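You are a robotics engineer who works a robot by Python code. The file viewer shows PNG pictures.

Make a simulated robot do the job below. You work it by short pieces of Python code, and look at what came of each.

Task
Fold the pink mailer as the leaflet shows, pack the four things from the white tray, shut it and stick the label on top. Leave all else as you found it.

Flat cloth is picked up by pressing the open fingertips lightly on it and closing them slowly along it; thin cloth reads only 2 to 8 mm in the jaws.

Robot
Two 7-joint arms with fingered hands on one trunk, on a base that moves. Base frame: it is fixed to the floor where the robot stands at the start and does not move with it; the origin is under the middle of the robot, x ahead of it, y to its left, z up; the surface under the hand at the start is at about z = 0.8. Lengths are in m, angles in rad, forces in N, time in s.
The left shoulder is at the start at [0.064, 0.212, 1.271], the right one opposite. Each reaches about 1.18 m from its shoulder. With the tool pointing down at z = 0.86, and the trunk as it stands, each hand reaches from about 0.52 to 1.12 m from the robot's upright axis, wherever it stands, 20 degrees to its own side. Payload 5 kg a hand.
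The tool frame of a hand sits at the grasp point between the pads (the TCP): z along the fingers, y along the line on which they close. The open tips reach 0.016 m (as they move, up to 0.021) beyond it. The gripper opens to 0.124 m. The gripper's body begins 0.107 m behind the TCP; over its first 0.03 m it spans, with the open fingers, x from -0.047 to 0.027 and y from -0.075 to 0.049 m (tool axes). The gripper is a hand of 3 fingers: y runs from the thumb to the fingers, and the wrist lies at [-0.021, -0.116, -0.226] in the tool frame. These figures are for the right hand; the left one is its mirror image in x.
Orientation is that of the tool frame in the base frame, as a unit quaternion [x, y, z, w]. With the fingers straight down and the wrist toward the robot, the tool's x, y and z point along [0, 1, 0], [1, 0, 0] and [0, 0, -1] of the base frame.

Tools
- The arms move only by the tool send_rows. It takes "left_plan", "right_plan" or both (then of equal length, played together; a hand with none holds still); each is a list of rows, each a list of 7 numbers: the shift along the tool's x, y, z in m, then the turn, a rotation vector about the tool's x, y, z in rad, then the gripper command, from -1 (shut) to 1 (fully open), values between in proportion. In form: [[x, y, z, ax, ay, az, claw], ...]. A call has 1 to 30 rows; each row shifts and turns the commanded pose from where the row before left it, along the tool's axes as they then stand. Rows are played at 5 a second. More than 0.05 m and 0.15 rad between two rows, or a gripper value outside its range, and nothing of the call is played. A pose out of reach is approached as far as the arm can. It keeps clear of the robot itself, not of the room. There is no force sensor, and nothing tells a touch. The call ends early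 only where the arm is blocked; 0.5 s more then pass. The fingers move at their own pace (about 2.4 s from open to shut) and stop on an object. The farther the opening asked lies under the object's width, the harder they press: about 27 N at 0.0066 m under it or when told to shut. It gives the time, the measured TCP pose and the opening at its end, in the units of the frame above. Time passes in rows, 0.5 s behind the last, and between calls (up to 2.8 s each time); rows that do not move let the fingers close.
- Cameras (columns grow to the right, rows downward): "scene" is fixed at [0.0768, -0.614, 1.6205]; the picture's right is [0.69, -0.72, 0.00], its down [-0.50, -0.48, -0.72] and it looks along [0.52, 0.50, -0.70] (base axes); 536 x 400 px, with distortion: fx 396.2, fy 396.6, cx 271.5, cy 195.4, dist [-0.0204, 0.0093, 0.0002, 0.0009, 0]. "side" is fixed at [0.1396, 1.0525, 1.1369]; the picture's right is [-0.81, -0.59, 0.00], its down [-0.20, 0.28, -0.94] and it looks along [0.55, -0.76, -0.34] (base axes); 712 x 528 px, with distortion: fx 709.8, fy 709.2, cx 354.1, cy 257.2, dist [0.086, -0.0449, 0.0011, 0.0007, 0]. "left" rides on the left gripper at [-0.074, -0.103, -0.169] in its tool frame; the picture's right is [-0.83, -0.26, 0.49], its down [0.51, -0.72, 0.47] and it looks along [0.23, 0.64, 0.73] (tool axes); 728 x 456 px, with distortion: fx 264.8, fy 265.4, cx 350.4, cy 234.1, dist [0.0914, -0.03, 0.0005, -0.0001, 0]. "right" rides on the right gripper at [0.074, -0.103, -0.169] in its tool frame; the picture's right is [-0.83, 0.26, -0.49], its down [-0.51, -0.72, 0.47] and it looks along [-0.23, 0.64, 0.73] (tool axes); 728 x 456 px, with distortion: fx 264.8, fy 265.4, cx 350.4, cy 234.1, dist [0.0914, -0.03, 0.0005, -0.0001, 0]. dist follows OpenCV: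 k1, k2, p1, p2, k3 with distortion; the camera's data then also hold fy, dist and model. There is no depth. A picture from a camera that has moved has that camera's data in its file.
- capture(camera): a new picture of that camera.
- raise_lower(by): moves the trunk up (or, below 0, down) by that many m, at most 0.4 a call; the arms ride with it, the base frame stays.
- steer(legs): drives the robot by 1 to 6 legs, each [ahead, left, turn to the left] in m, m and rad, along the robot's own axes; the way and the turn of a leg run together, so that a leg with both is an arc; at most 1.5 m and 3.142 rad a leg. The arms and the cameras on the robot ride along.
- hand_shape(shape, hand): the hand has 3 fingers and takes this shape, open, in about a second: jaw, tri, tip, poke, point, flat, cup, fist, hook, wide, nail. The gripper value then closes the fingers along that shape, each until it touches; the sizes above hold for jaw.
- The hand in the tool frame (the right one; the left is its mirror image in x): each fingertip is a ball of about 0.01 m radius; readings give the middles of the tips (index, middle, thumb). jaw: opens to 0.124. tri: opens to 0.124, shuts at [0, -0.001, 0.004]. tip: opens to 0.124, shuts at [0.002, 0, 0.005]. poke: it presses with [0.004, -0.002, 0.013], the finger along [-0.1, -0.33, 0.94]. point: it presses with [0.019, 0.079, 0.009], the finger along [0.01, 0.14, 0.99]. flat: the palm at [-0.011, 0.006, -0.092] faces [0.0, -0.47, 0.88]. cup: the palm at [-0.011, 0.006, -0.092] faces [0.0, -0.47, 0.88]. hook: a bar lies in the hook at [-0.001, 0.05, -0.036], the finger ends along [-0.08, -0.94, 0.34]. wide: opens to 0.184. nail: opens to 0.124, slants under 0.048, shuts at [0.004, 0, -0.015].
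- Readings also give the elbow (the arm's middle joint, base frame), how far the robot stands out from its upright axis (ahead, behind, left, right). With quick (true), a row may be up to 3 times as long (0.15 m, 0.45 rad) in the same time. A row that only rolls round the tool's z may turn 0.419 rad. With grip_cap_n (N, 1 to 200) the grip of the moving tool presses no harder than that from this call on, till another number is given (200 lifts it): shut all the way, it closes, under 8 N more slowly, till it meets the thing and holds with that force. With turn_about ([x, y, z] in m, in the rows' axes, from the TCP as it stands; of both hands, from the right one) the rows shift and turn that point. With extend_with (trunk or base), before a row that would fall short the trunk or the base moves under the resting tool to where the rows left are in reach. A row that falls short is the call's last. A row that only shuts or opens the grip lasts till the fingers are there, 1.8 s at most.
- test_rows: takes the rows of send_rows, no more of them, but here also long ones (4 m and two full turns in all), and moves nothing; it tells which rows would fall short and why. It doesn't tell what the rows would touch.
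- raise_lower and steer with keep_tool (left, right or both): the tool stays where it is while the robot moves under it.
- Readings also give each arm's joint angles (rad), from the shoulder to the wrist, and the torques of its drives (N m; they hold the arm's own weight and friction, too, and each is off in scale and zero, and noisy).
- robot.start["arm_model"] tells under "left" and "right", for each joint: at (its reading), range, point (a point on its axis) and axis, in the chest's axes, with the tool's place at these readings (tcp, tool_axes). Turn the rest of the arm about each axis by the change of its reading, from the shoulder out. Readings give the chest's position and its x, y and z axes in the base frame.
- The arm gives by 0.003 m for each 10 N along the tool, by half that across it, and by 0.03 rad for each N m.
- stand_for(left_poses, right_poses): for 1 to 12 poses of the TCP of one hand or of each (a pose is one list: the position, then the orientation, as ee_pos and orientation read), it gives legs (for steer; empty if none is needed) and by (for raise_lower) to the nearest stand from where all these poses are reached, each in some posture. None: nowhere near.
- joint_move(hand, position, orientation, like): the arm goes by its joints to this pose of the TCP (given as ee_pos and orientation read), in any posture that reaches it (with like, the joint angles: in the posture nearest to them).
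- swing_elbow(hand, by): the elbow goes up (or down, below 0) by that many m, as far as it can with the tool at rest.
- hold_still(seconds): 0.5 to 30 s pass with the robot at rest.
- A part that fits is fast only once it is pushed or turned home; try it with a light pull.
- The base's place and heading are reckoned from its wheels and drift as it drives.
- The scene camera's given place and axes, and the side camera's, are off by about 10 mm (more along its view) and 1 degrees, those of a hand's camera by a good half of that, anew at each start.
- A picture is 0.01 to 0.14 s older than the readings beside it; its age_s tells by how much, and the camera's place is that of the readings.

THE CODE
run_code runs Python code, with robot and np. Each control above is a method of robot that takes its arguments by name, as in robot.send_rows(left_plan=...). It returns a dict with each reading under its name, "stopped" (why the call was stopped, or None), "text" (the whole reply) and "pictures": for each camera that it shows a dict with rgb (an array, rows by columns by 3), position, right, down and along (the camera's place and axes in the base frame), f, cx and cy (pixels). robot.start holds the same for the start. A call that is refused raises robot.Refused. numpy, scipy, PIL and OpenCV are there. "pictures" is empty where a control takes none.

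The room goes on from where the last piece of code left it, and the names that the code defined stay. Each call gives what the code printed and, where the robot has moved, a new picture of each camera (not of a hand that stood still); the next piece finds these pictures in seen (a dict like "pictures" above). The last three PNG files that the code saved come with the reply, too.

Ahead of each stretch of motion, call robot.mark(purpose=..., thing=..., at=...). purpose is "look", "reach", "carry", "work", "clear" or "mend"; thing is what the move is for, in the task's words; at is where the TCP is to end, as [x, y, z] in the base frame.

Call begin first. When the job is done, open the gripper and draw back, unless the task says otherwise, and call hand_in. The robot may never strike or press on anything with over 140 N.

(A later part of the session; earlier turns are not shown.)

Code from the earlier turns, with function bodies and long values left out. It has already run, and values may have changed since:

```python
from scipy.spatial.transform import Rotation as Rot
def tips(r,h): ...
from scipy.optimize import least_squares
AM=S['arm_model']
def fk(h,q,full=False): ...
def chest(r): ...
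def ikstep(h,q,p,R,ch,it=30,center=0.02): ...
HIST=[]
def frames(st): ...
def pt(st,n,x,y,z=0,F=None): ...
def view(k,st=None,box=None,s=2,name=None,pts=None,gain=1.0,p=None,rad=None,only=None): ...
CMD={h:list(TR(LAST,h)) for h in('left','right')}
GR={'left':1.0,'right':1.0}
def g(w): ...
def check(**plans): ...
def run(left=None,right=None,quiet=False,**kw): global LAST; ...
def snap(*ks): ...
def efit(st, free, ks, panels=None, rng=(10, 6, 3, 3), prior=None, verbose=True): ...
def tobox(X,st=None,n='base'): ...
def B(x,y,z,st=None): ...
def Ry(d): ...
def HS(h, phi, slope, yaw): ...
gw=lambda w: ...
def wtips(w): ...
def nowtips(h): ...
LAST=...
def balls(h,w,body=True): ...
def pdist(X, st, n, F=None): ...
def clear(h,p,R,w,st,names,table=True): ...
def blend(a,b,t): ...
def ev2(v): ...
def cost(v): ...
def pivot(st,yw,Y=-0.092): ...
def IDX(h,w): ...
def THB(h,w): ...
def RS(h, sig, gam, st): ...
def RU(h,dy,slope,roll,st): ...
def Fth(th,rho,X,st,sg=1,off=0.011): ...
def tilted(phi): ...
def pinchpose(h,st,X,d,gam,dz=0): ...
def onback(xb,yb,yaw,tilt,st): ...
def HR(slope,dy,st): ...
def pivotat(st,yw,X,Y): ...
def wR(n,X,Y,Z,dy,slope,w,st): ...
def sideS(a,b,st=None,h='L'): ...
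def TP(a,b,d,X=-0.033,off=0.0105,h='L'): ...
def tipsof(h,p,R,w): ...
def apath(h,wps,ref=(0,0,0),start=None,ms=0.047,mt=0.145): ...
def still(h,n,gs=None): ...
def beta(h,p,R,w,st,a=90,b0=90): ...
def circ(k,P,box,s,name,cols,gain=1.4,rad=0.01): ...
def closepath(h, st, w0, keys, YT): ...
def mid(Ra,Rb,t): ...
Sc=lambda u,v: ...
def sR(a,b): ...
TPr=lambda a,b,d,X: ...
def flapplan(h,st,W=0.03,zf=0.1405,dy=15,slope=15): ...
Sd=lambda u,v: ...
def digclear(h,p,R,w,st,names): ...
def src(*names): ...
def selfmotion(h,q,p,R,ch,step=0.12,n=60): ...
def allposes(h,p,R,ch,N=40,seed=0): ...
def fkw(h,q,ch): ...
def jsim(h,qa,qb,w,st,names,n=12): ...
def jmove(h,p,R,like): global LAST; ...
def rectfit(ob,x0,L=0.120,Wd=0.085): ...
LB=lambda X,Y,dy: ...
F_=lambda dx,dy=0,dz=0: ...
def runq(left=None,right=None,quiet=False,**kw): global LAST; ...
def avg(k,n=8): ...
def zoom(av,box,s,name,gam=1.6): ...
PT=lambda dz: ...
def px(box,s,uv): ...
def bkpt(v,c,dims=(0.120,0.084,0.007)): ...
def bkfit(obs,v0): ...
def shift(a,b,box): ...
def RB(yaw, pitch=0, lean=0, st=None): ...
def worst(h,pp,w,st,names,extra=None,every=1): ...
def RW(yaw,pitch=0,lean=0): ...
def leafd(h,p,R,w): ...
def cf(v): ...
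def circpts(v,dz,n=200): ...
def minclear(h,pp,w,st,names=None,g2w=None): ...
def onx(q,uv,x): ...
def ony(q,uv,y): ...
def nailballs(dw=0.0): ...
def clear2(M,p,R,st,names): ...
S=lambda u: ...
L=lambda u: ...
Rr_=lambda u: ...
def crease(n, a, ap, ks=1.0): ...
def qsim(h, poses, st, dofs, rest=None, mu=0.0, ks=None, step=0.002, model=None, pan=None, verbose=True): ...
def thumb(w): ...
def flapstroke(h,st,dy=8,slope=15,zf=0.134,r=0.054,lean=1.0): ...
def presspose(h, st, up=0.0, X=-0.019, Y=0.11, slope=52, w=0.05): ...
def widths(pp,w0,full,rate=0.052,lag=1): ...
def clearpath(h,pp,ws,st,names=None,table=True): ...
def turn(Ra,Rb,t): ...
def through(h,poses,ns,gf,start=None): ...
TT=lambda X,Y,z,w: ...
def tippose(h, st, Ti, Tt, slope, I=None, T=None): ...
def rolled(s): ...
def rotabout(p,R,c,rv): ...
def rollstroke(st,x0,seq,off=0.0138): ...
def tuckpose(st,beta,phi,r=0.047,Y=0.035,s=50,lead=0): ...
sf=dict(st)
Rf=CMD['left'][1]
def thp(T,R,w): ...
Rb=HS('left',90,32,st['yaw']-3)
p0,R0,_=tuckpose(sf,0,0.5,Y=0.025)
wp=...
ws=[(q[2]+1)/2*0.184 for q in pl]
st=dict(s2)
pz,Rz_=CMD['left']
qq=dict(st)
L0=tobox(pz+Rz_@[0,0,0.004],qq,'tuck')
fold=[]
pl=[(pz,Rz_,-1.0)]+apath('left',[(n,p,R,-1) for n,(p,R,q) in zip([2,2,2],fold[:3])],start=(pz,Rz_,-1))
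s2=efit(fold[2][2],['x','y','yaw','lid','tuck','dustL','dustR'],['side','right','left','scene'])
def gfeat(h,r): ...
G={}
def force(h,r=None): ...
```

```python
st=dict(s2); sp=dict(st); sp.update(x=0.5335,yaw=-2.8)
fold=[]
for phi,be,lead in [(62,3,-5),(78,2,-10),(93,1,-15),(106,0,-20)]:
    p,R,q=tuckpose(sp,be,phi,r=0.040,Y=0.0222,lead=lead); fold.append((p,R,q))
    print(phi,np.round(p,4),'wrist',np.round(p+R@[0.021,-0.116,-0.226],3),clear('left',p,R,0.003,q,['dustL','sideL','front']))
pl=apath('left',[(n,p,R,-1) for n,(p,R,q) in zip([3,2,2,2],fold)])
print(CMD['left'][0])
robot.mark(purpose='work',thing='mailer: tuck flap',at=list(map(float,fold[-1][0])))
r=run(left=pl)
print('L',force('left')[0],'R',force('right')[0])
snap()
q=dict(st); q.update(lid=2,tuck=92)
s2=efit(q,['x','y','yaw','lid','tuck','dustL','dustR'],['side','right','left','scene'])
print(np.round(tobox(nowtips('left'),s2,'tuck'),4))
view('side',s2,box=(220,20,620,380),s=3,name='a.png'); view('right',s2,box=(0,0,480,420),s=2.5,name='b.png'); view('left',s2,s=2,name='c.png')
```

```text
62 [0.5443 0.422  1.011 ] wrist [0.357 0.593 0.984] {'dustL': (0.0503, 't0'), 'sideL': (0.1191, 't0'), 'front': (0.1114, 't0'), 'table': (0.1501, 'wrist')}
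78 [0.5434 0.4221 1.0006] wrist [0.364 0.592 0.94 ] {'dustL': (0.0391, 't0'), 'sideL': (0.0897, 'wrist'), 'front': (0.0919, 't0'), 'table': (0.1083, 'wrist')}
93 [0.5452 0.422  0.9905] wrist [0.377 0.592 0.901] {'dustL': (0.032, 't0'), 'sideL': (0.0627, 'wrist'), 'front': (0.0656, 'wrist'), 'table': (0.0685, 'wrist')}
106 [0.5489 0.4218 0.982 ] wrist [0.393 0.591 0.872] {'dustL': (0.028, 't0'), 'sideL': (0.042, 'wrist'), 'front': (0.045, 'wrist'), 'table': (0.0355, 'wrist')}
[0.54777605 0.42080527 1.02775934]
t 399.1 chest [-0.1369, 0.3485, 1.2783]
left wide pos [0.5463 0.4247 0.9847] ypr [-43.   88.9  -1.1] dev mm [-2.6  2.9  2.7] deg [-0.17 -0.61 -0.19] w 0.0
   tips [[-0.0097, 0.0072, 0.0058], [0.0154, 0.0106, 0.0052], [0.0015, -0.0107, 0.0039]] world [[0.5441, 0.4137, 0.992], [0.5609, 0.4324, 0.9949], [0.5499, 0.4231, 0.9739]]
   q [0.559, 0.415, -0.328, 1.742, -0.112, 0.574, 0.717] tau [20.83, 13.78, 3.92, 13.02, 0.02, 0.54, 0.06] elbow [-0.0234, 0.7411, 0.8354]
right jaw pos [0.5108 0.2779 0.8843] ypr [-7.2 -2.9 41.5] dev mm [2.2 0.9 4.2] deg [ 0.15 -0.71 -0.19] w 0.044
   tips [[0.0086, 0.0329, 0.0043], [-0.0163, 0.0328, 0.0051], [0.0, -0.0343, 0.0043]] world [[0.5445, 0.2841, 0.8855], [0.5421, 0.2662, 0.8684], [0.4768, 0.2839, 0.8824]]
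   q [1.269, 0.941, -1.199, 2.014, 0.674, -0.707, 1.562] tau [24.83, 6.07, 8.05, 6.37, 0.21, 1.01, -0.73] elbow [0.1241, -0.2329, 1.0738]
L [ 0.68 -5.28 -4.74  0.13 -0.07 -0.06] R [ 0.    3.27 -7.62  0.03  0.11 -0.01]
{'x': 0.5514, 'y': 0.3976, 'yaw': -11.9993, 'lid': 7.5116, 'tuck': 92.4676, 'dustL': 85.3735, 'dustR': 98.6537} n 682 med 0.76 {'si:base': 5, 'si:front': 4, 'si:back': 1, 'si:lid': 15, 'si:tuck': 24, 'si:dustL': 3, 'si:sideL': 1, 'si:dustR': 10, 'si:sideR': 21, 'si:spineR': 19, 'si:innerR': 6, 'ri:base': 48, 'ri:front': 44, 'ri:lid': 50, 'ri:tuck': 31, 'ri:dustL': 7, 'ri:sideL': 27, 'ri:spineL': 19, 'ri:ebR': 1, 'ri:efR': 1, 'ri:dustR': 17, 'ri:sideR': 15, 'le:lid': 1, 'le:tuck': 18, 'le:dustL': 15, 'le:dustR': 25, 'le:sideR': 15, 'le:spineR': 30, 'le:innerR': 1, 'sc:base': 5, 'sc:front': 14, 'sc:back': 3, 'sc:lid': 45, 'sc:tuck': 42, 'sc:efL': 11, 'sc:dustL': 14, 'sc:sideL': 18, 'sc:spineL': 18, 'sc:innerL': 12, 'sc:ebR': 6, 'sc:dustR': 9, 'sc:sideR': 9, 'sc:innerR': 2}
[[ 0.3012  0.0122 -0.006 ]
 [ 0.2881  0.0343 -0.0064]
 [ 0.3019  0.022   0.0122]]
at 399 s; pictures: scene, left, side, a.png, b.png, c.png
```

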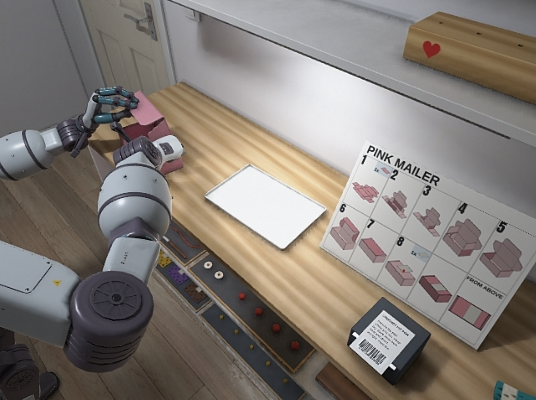

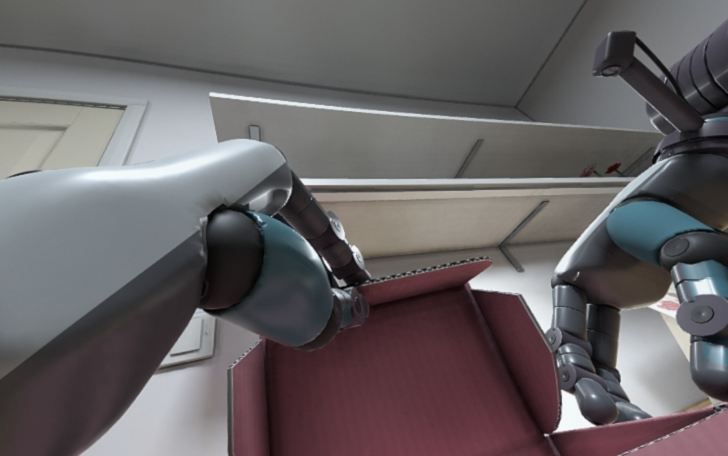

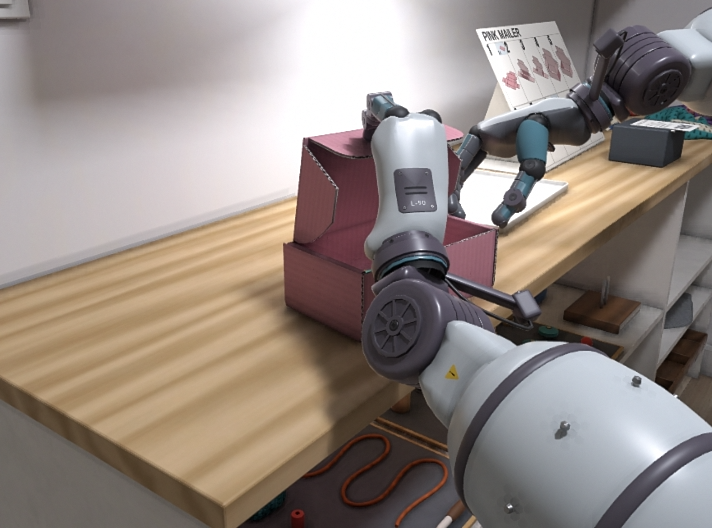

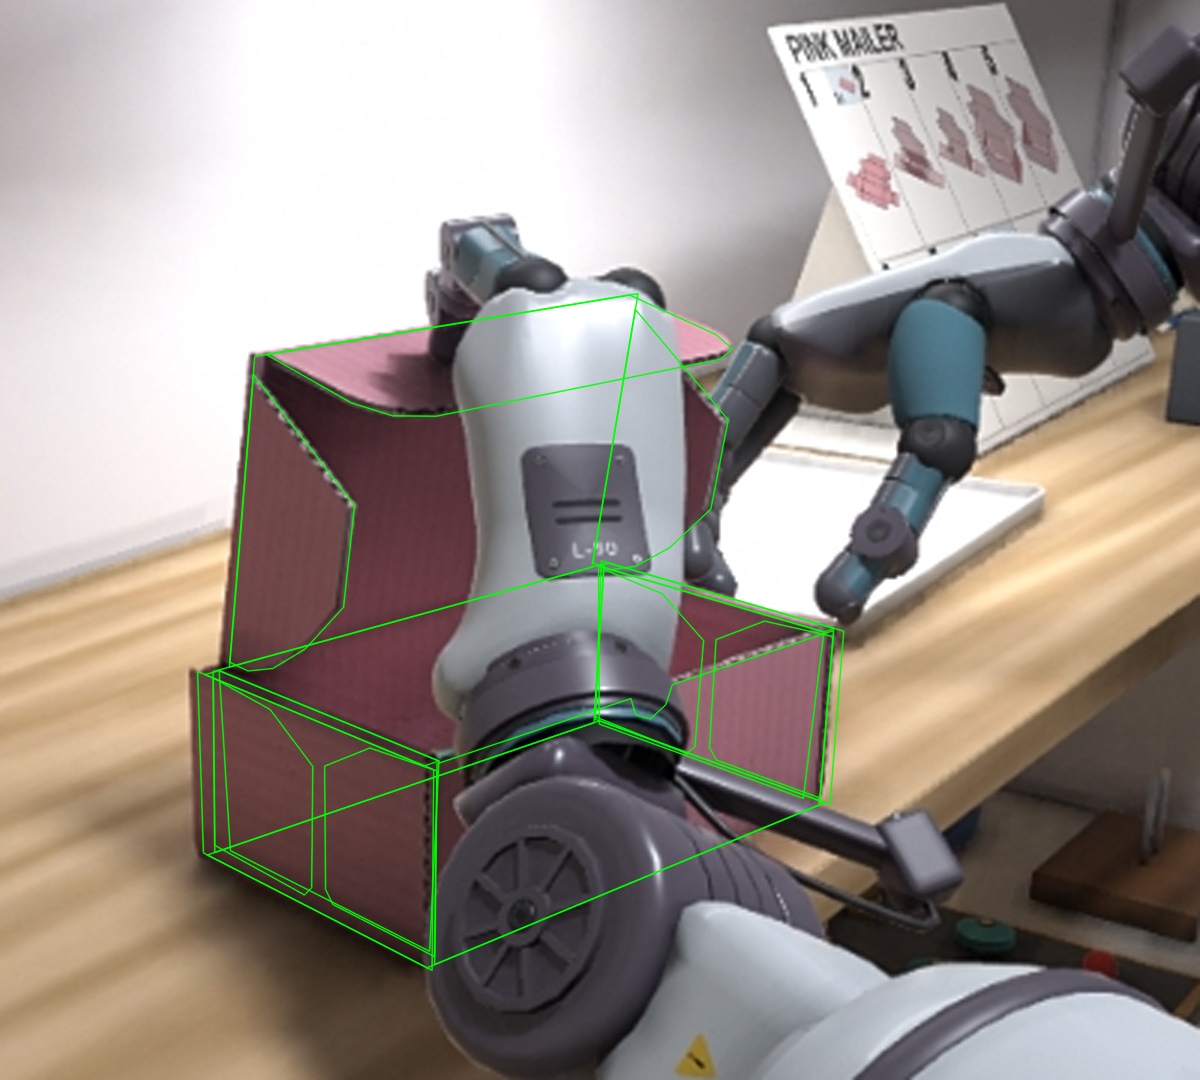

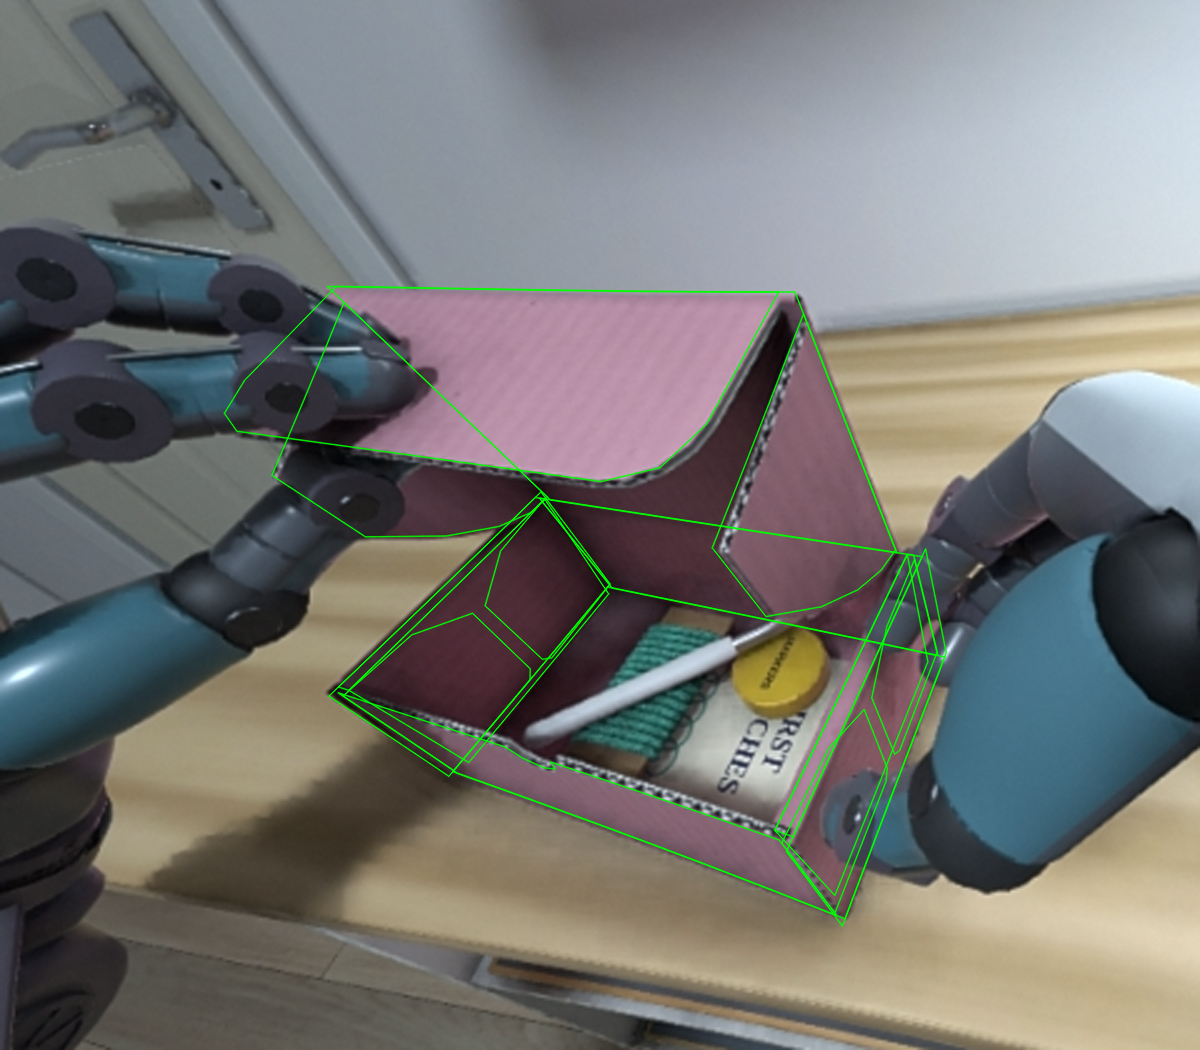

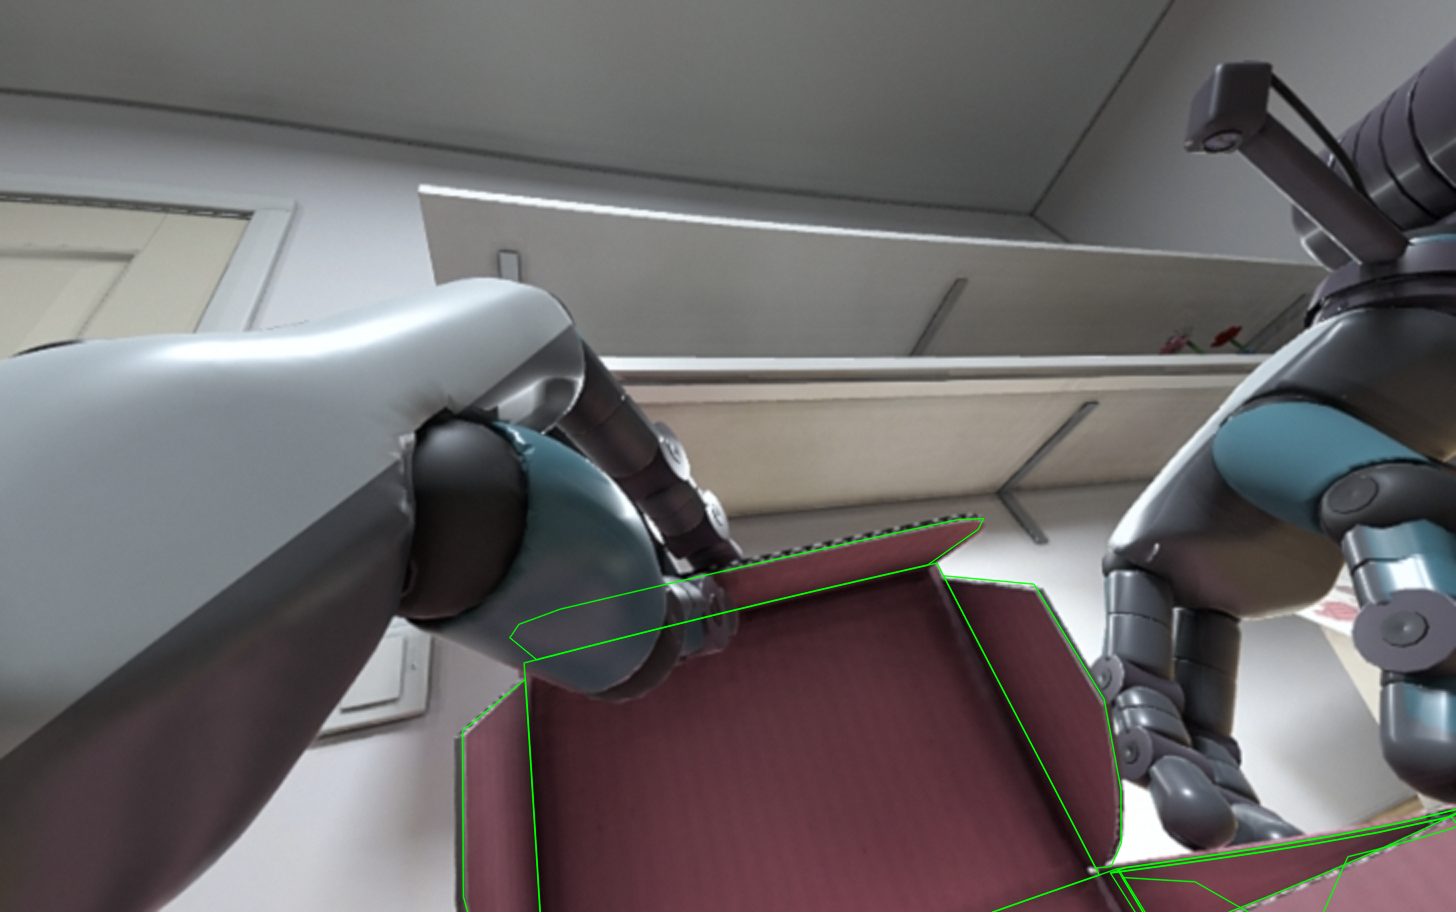

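```python
st=dict(s2); st.update(x=0.5525,y=0.398)
print(np.round(AM['right']['range'],2).tolist()); print(np.round(AM['left']['range'],2).tolist())
su=dict(st); su.update(lid=0,tuck=45)
def backpose(st,slope,dy,w,Y=-0.005,z=0.052,gap=0.002):
    R=HS('right',90,slope,st['yaw']+dy); p=B(0.085,Y,z,st)-R@thumb(w); xb=frames(st)['base'][0][:,0]
    for it in range(4):
        c=clear('right',p,R,w,st,['back'],False)['back']; p=p-xb*(c[0]-gap)
    return p,R
for slope,dy,w in [(20,15,0.046),(20,22,0.046),(20,28,0.046),(30,22,0.046),(20,28,0.02),(15,22,0.07),(15,15,0.07)]:
    p,R=backpose(su,slope,dy,w); P_,Rr,N=balls('right',w); X=p+P_@R.T; d=pdist(X,su,'back')[0]-Rr; i=d.argmin()
    q,e,m,el=ikstep('right',LAST['right_joint angles'],p,R,chest(LAST),it=60,center=0.01)
    print(slope,dy,w,'contact',N[i],np.round(tobox(X[i],su),3),clear('right',p,R,w,su,['lid','sideR','dustR']),'ik',round(e,4),round(m,2),np.round(q,2),np.round(el,2))
    print('    ',{n:round(float(d[N==n].min()),4) for n in('t0','t1','t2','palm')}, 't2 tip',round(float(d[N=='t2'][-1]),4))
```

```text
[[-1.15, 2.97], [-0.4, 2.57], [-2.57, 2.57], [0.03, 2.51], [-2.86, 2.86], [-2.01, 2.01], [-3.0, 3.0]]
[[-1.15, 2.97], [-0.4, 2.57], [-2.57, 2.57], [0.03, 2.51], [-2.86, 2.86], [-2.01, 2.01], [-3.0, 3.0]]
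20 15 0.046 contact t1 [ 0.074 -0.029  0.06 ] {'lid': (0.0053, 't1'), 'sideR': (0.0164, 't0'), 'dustR': (0.0157, 't0'), 'table': (0.0266, 'm2')} ik 0.0 0.67 [ 1.7   0.6  -1.9   1.36  1.01  0.27  1.72] [ 0.27 -0.11  1.14]
     {'t0': 0.0057, 't1': 0.002, 't2': 0.002, 'palm': 0.0421} t2 tip 0.0021
20 22 0.046 contact t2 [ 0.073 -0.005  0.051] {'lid': (0.0097, 't1'), 'sideR': (0.0265, 't0'), 'dustR': (0.0252, 't0'), 'table': (0.0266, 'm2')} ik 0.0 0.86 [ 1.13  0.46 -0.84  1.26  1.9  -0.6   0.15] [ 0.18 -0.05  0.95]
     {'t0': 0.0126, 't1': 0.0047, 't2': 0.002, 'palm': 0.0518} t2 tip 0.002
20 28 0.046 contact t2 [ 0.073 -0.005  0.051] {'lid': (0.0119, 't1'), 'sideR': (0.0351, 't0'), 'dustR': (0.0329, 't0'), 'table': (0.0266, 'm2')} ik 0.0 0.81 [ 1.16  0.41 -0.8   1.16  1.96 -0.74  0.04] [ 0.2  -0.03  0.95]
     {'t0': 0.0185, 't1': 0.0072, 't2': 0.002, 'palm': 0.0607} t2 tip 0.002
30 22 0.046 contact t2 [ 0.073 -0.005  0.051] {'lid': (0.0068, 't1'), 'sideR': (0.0329, 't0'), 'dustR': (0.0189, 'cam'), 'table': (0.0276, 'm2')} ik 0.0 0.96 [ 1.31  0.56 -1.14  1.33  1.82 -0.46  0.33] [ 0.22 -0.09  1.01]
     {'t0': 0.0124, 't1': 0.0042, 't2': 0.002, 'palm': 0.0544} t2 tip 0.002
20 28 0.02 contact t2 [ 0.073 -0.005  0.051] {'lid': (0.0084, 't1'), 'sideR': (0.0244, 't0'), 'dustR': (0.0228, 't0'), 'table': (0.0266, 'm2')} ik 0.0 0.84 [ 1.14  0.44 -0.81  1.21  1.96 -0.72  0.05] [ 0.19 -0.04  0.95]
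     {'t0': 0.0105, 't1': 0.0036, 't2': 0.002, 'palm': 0.0544} t2 tip 0.002
15 22 0.07 contact t2 [ 0.073 -0.005  0.051] {'lid': (0.014, 't2'), 'sideR': (0.0355, 't0'), 'dustR': (0.0345, 't0'), 'table': (0.0263, 'm2')} ik 0.0 0.56 [ 1.73  0.51 -2.01  1.17  0.77  0.52  2.05] [ 0.29 -0.07  1.14]
     {'t0': 0.0208, 't1': 0.0084, 't2': 0.002, 'palm': 0.0575} t2 tip 0.002
15 15 0.07 contact t2 [ 0.073 -0.005  0.051] {'lid': (0.0119, 't1'), 'sideR': (0.0248, 't0'), 'dustR': (0.025, 't0'), 'table': (0.0263, 'm2')} ik 0.0 0.68 [ 1.67  0.57 -1.88  1.28  0.94  0.37  1.83] [ 0.27 -0.09  1.12]
     {'t0': 0.0139, 't1': 0.0056, 't2': 0.002, 'palm': 0.0471} t2 tip 0.002
at 399 s; pictures: none, as the robot has not moved
```

```python
def RL(st,roll,s=50,dy=6):
    yb=frames(st)['base'][0][:,1]
    return Rot.from_rotvec(-yb*np.radians(roll-90)).as_matrix()@HS('left',90,s,st['yaw']+dy)
def ontuck(st,be,phi,r,n,Y):
    q=dict(st); q.update(lid=be,tuck=phi); return pt(q,'tuck',0.2545+r,Y,n)
def fmid(w): return (wtips(w)[:2]*[-1,1,1]).mean(0)
RA,RB_,RC_,RD,RE=[RL(st,a,dy=d) for a,d in((160,8),(138,8),(115,7),(100,6),(92,6))]
print(np.degrees(Rot.from_matrix(RA@CMD['left'][1].T).as_rotvec()))
wl=[(3,ontuck(st,4,68,0.046,-0.010,0.024)-RA@fmid(0.022),RA,gw(0.022)),
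    (3,ontuck(st,0,45,0.064,0.042,0.024)-RB_@thumb(0.04),RB_,gw(0.04)),
    (3,ontuck(st,0,45,0.089,0.006,0.015)-RC_@thumb(0.05),RC_,gw(0.05)),
    (2,ontuck(st,0,45,0.076,-0.022,0.005)-RD@thumb(0.056),RD,gw(0.056)),
    (2,ontuck(st,0,45,0.055,-0.019,0.0)-RE@thumb(0.058),RE,gw(0.058))]
pl=apath('left',wl); ws=[(q[2]+1)/2*0.184 for q in pl]
print(len(pl),clearpath('left',pl,ws,su))
pb,Rb=backpose(su,22,18,0.046,Y=-0.008,z=0.055,gap=0.003)
Rn=CMD['right'][1]; w=0.046
def thr(T,R): return B(*T,st)-R@thumb(0.046)
print(np.round(tobox(CMD['right'][0]+Rn@thumb(w),st),3),np.round(tobox(pb+Rb@thumb(w),st),3))
R1,R2,R3=turn(Rn,Rb,0.1),turn(Rn,Rb,0.55),turn(Rn,Rb,0.9)
wr=[(2,thr((-0.04,-0.140,0.096),R1),R1,g(w)),(4,thr((0.055,-0.142,0.088),R2),R2,g(w)),(2,thr((0.090,-0.100,0.072),R3),R3,g(w)),(2,thr((0.084,-0.04,0.059),Rb),Rb,g(w)),(2,pb,Rb,g(w))]
pr=apath('right',wr)
print(len(pr),clearpath('right',pr,[w]*len(pr),su))
pr=[(CMD['right'][0],CMD['right'][1],GR['right'])]*4+pr
def handgap(pl,wl_,pr,wr_):
    o=[]
    for i in range(max(len(pl),len(pr))):
        a=pl[min(i,len(pl)-1)]; b=pr[min(i,len(pr)-1)]
        P1,r1,_=balls('left',wl_[min(i,len(pl)-1)]); P2,r2,_=balls('right',wr_)
        o.append((np.linalg.norm((a[0]+P1@a[1].T)[:,None]-(b[0]+P2@b[1].T)[None],axis=2)-r1[:,None]-r2[None]).min())
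    return np.round(o,3)
print(handgap(pl,ws,pr,w))
check(left=pl,right=pr)
```

```text
[-5.52879175 18.67530637 -7.5658773 ]
13 ['tuck/m1 16', 'tuck/m1 6', 'tuck/m1 -4', 'tuck/m2 -10', 'tuck/m2 -6', 'tuck/m2 6', 'tuck/m2 18', 'tuck/t2 14', 'tuck/t2 13', 'tuck/t2 8', 'tuck/t2 13', 'tuck/t2 12', 'tuck/t2 8']
[-0.051 -0.129  0.078] [ 0.074 -0.008  0.054]
12 ['sideR/i2 8', 'sideR/i2 18', 'sideR/i2 19', 'sideR/i2 19', 'sideR/i2 29', 'sideR/t2 26', 'sideR/t2 12', 'sideR/t2 15', 'sideR/t1 16', 'back/t2 13', 'back/t2 7', 'back/t2 3']
[0.142 0.142 0.144 0.15  0.158 0.169 0.183 0.2   0.209 0.214 0.204 0.184
 0.163 0.158 0.146 0.135]
left rows 16 max step 0.019 turn 0.142 ik err 0.0000 margin 0.47 elbow [0.21 0.88 1.14] q [ 1.58  0.81 -1.15  1.78  1.21 -0.8   1.05]
right rows 16 max step 0.032 turn 0.096 ik err 0.0000 margin 0.51 elbow [ 0.19 -0.08  0.97] q [ 1.18  0.53 -0.97  1.33  1.86 -0.45  0.28]
every row is in reach
left fingertips at the last pose, as now bent (base frame): [[0.625, 0.379, 1.052], [0.631, 0.398, 1.036], [0.608, 0.39, 1.046]]
right fingertips at the last pose, as now bent (base frame): [[0.689, 0.387, 0.863], [0.69, 0.377, 0.84], [0.623, 0.375, 0.855]]
at 399 s; pictures: scene, side
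```

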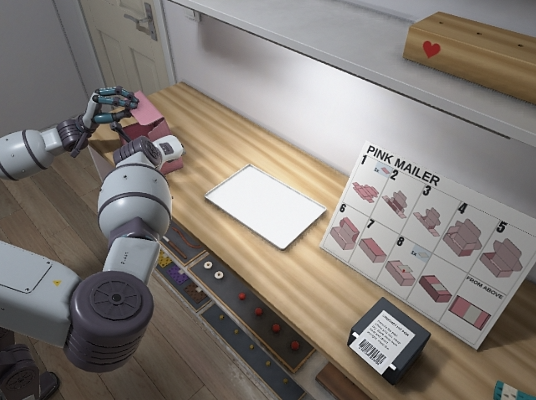

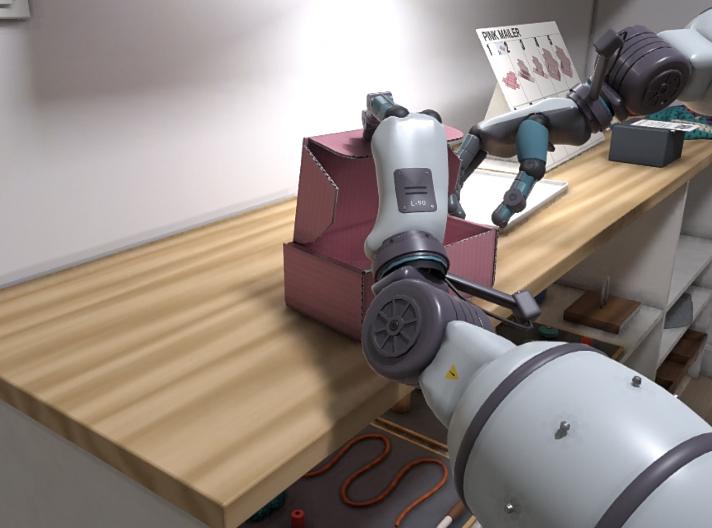

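```python
robot.mark(purpose='reach',thing='mailer: lid and tuck flap (right thumb backs the box)',at=list(map(float,pl[-1][0])))
r=run(left=pl,right=pr,grip_cap_n=25)
print('L',force('left')[0],'R',force('right')[0])
snap()
s2=efit(su,['x','y','yaw','lid','tuck','dustL','dustR'],['side','right','left','scene'])
print(np.round(tobox(tips(r,'left'),s2,'tuck'),4),np.round(tobox(tips(r,'right'),s2),4))
view('scene',s2,box=(60,20,260,220),s=5,name='a.png'); view('right',s2,s=2,name='b.png'); view('left',s2,s=2,name='c.png')
```

```text
t 403.5 chest [-0.134, 0.347, 1.279]
left wide pos [0.6197 0.3913 1.051 ] ypr [-0.4 -7.7  1.7] dev mm [0.3 0.7 0.9] deg [ 0.05 -0.15 -0.3 ] w 0.0557
   tips [[-0.0087, 0.0387, 0.0048], [0.0163, 0.0377, 0.0054], [0.0, -0.0385, 0.003]] world [[0.657, 0.3774, 1.0544], [0.6587, 0.396, 1.0378], [0.5813, 0.3936, 1.0473]]
   q [1.515, 0.792, -1.059, 1.782, 1.194, -0.845, 1.019] tau [38.35, 12.39, 17.9, 5.47, 0.23, 1.98, -0.04] elbow [0.2125, 0.8756, 1.1206]
right jaw pos [0.6571 0.375  0.8566] ypr [169.  154.1  69.3] dev mm [ 0.4  0.4 -0.4] deg [-0.16 -0.13 -0.02] w 0.0465
   tips [[0.0076, 0.0318, 0.0045], [-0.0163, 0.0328, 0.0051], [0.0001, -0.0332, 0.0026]] world [[0.688, 0.3853, 0.862], [0.6899, 0.377, 0.8396], [0.6238, 0.374, 0.8556]]
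   q [1.23, 0.56, -1.072, 1.34, 1.969, -0.386, 0.239] tau [38.66, 4.02, 10.15, 9.55, 0.94, 1.26, -0.76] elbow [0.1974, -0.0933, 0.9911]
L [ 0.42 -0.54 -0.53  0.   -0.04  0.02] R [-1.14 -1.26  0.04  0.05 -0.04 -0.03]
{'x': 0.5513, 'y': 0.3989, 'yaw': -11.7499, 'lid': 1.9034, 'tuck': 41.2976, 'dustL': 85.7707, 'dustR': 98.0986} n 466 med 0.71 {'si:base': 5, 'si:front': 7, 'si:lid': 2, 'si:dustL': 2, 'ri:back': 1, 'ri:lid': 9, 'ri:tuck': 7, 'ri:dustL': 11, 'ri:dustR': 15, 'ri:spineR': 1, 'ri:innerR': 1, 'le:lid': 16, 'le:tuck': 32, 'le:dustL': 7, 'le:dustR': 11, 'le:sideR': 1, 'le:spineR': 1, 'sc:base': 25, 'sc:front': 43, 'sc:back': 9, 'sc:lid': 59, 'sc:tuck': 45, 'sc:ebL': 1, 'sc:efL': 17, 'sc:dustL': 21, 'sc:sideL': 25, 'sc:spineL': 26, 'sc:innerL': 21, 'sc:ebR': 3, 'sc:efR': 5, 'sc:dustR': 18, 'sc:sideR': 10, 'sc:spineR': 1, 'sc:innerR': 8}
[[ 0.2572  0.0004 -0.0827]
 [ 0.247   0.019  -0.0694]
 [ 0.307   0.0009 -0.0229]] [[ 0.1366  0.0145  0.0608]
 [ 0.1402  0.0068  0.0384]
 [ 0.0761 -0.0096  0.0544]]
at 404 s; pictures: scene, right, left, side, a.png, b.png, c.png
```

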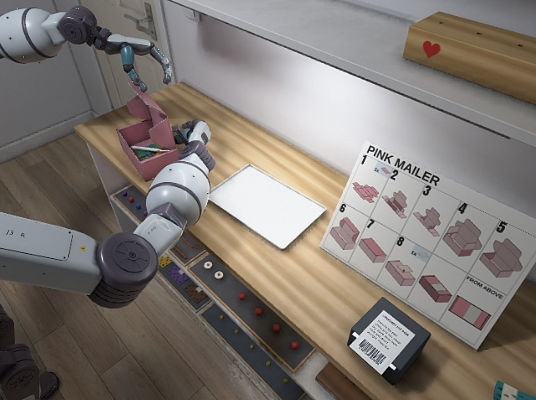

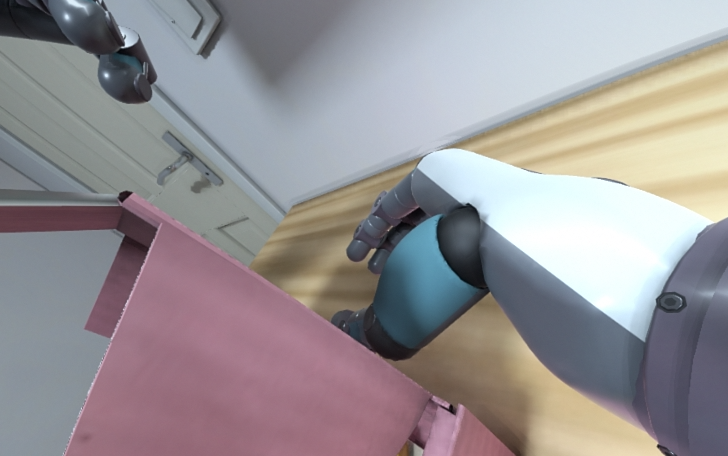

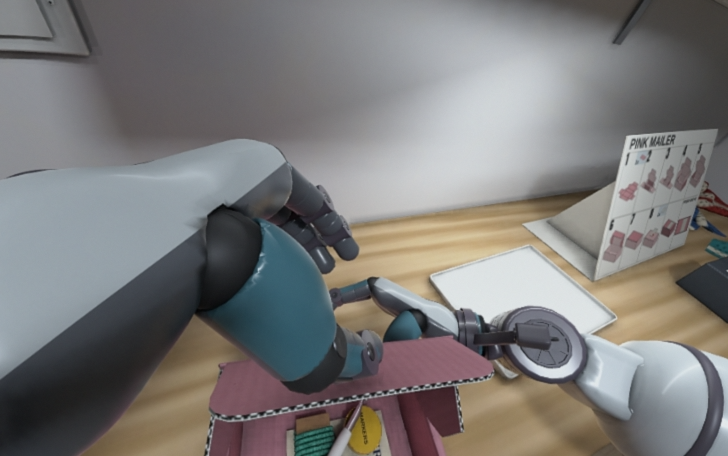

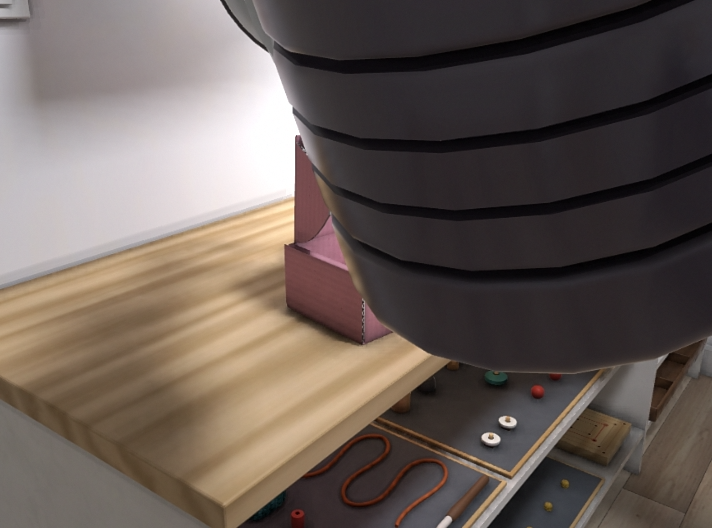

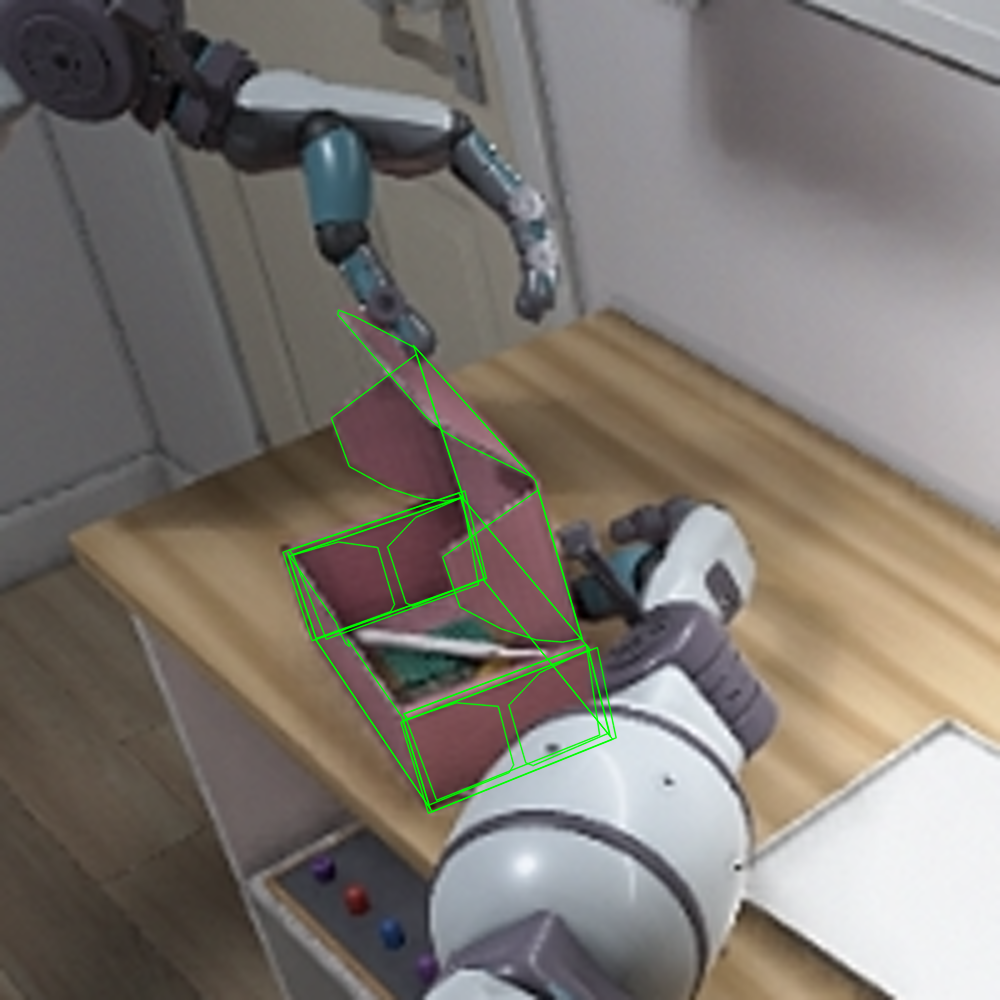

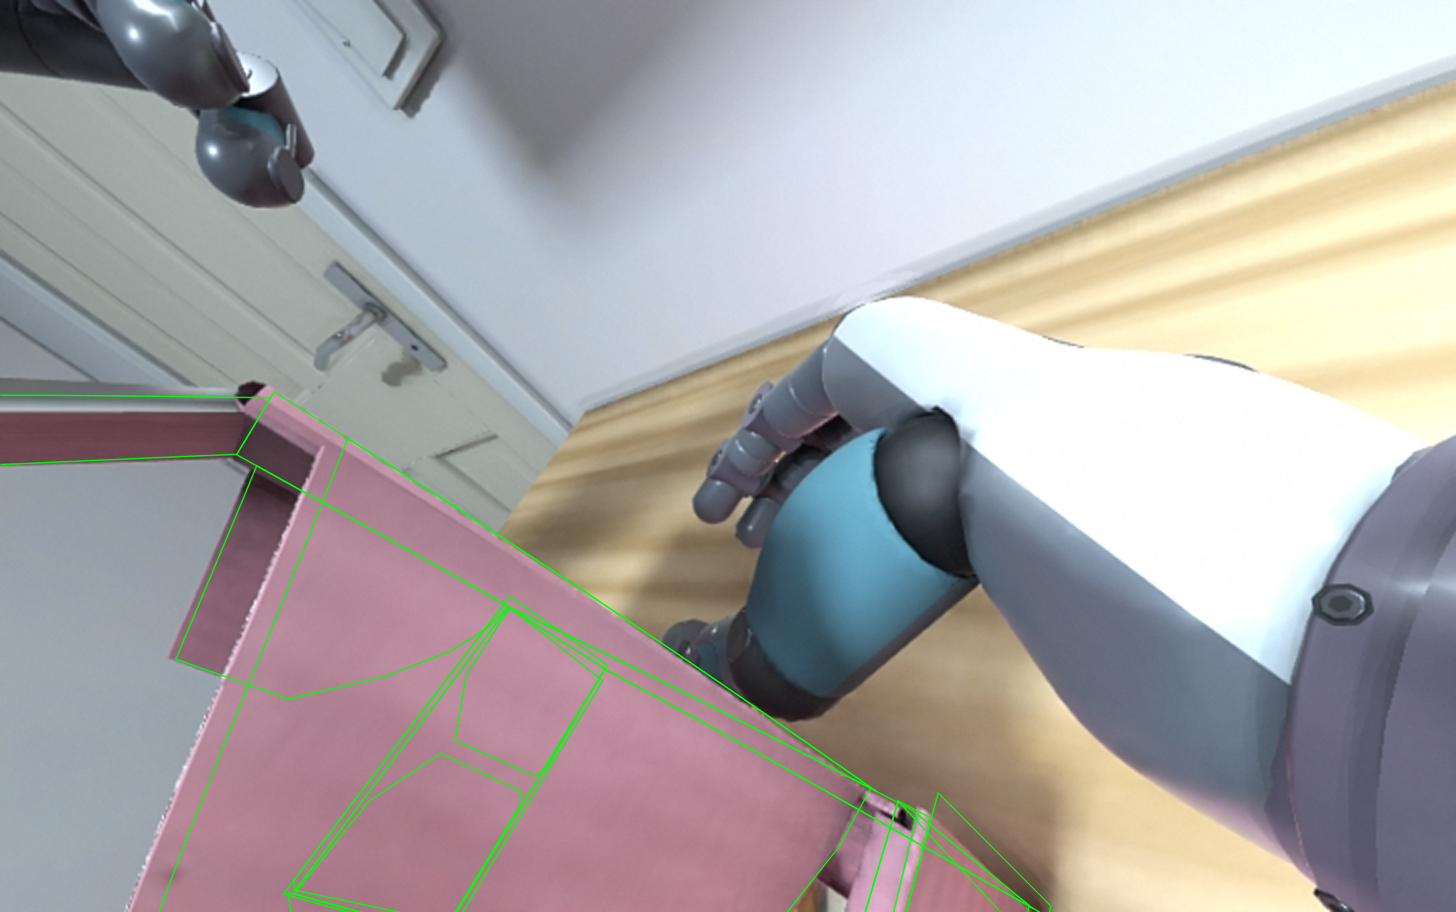

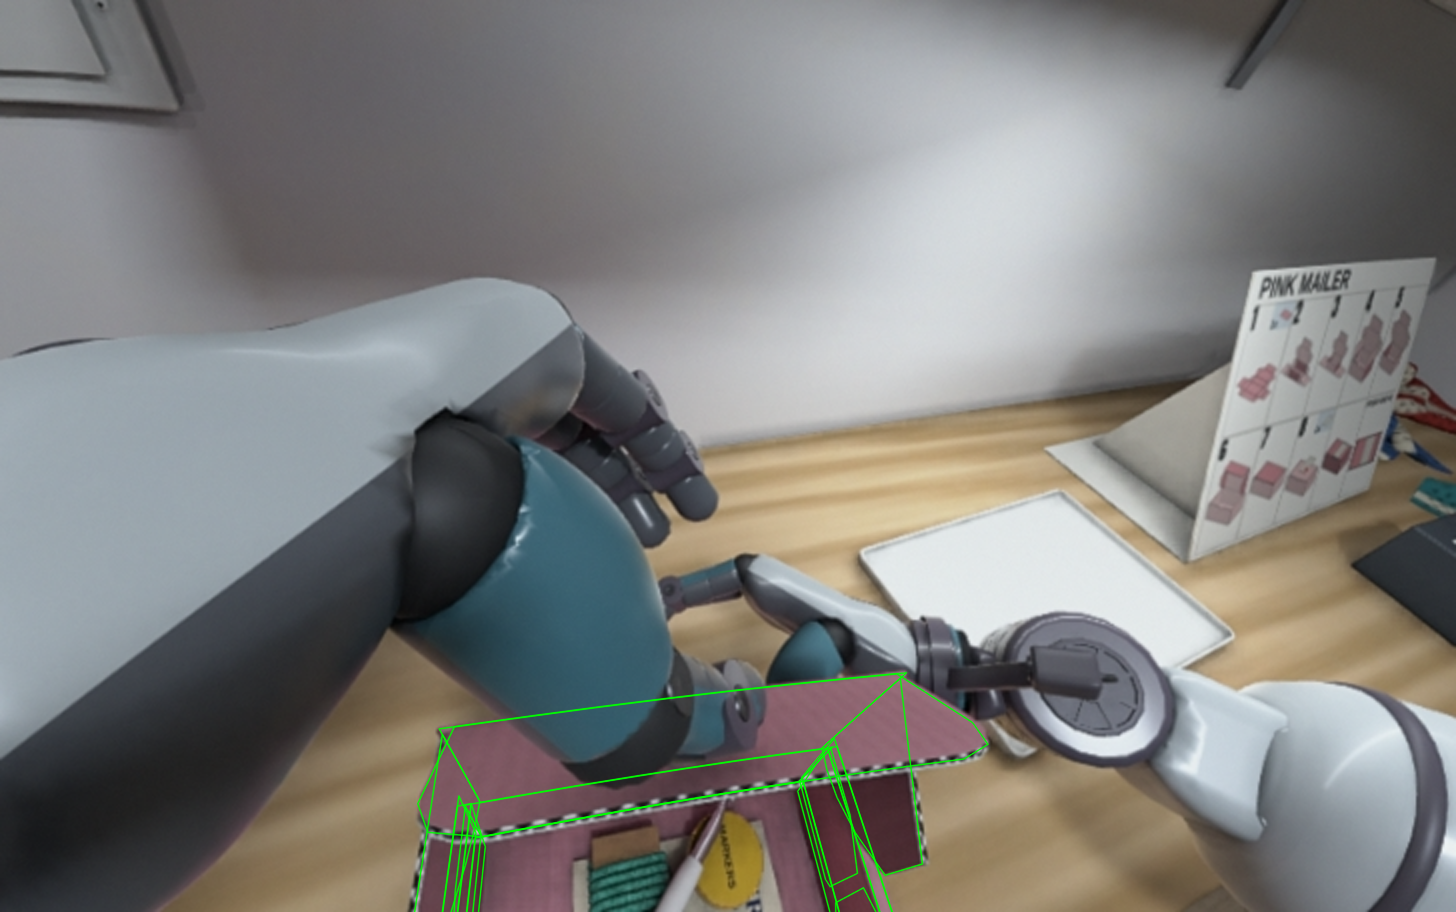

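```python
st=dict(s2); ST=dict(st)
gp=[]
for z in (0.02,):
    for X in (-0.06,-0.05,-0.04,0.04,0.05,0.06):
        for Y in (-0.02,0,0.02,0.04): gp.append(B(X,Y,z,st))
view('scene',None,box=(115,125,185,180),s=16,name='a.png',pts=np.array(gp),gain=1.6)
view('left',None,box=(260,380,420,456),s=7,name='b.png',pts=np.array(gp),gain=1.4)
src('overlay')
```

```text
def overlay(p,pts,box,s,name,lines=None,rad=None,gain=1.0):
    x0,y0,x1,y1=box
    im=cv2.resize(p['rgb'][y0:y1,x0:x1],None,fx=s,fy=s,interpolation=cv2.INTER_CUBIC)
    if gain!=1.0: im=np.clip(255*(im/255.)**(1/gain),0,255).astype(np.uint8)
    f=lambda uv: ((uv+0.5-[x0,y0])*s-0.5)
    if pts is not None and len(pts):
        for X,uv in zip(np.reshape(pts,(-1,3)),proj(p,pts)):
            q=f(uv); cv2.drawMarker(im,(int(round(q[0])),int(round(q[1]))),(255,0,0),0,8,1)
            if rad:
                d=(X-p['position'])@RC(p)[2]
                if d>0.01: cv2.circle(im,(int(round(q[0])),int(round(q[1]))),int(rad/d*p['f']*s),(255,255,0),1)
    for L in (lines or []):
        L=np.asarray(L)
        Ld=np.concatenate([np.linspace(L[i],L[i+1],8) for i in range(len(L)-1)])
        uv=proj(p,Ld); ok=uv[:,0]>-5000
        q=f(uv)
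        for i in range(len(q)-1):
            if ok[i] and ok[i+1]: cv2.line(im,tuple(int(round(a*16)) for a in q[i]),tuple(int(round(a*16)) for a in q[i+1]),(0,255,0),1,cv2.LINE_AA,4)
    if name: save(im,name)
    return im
at 404 s; pictures: a.png, b.png
```

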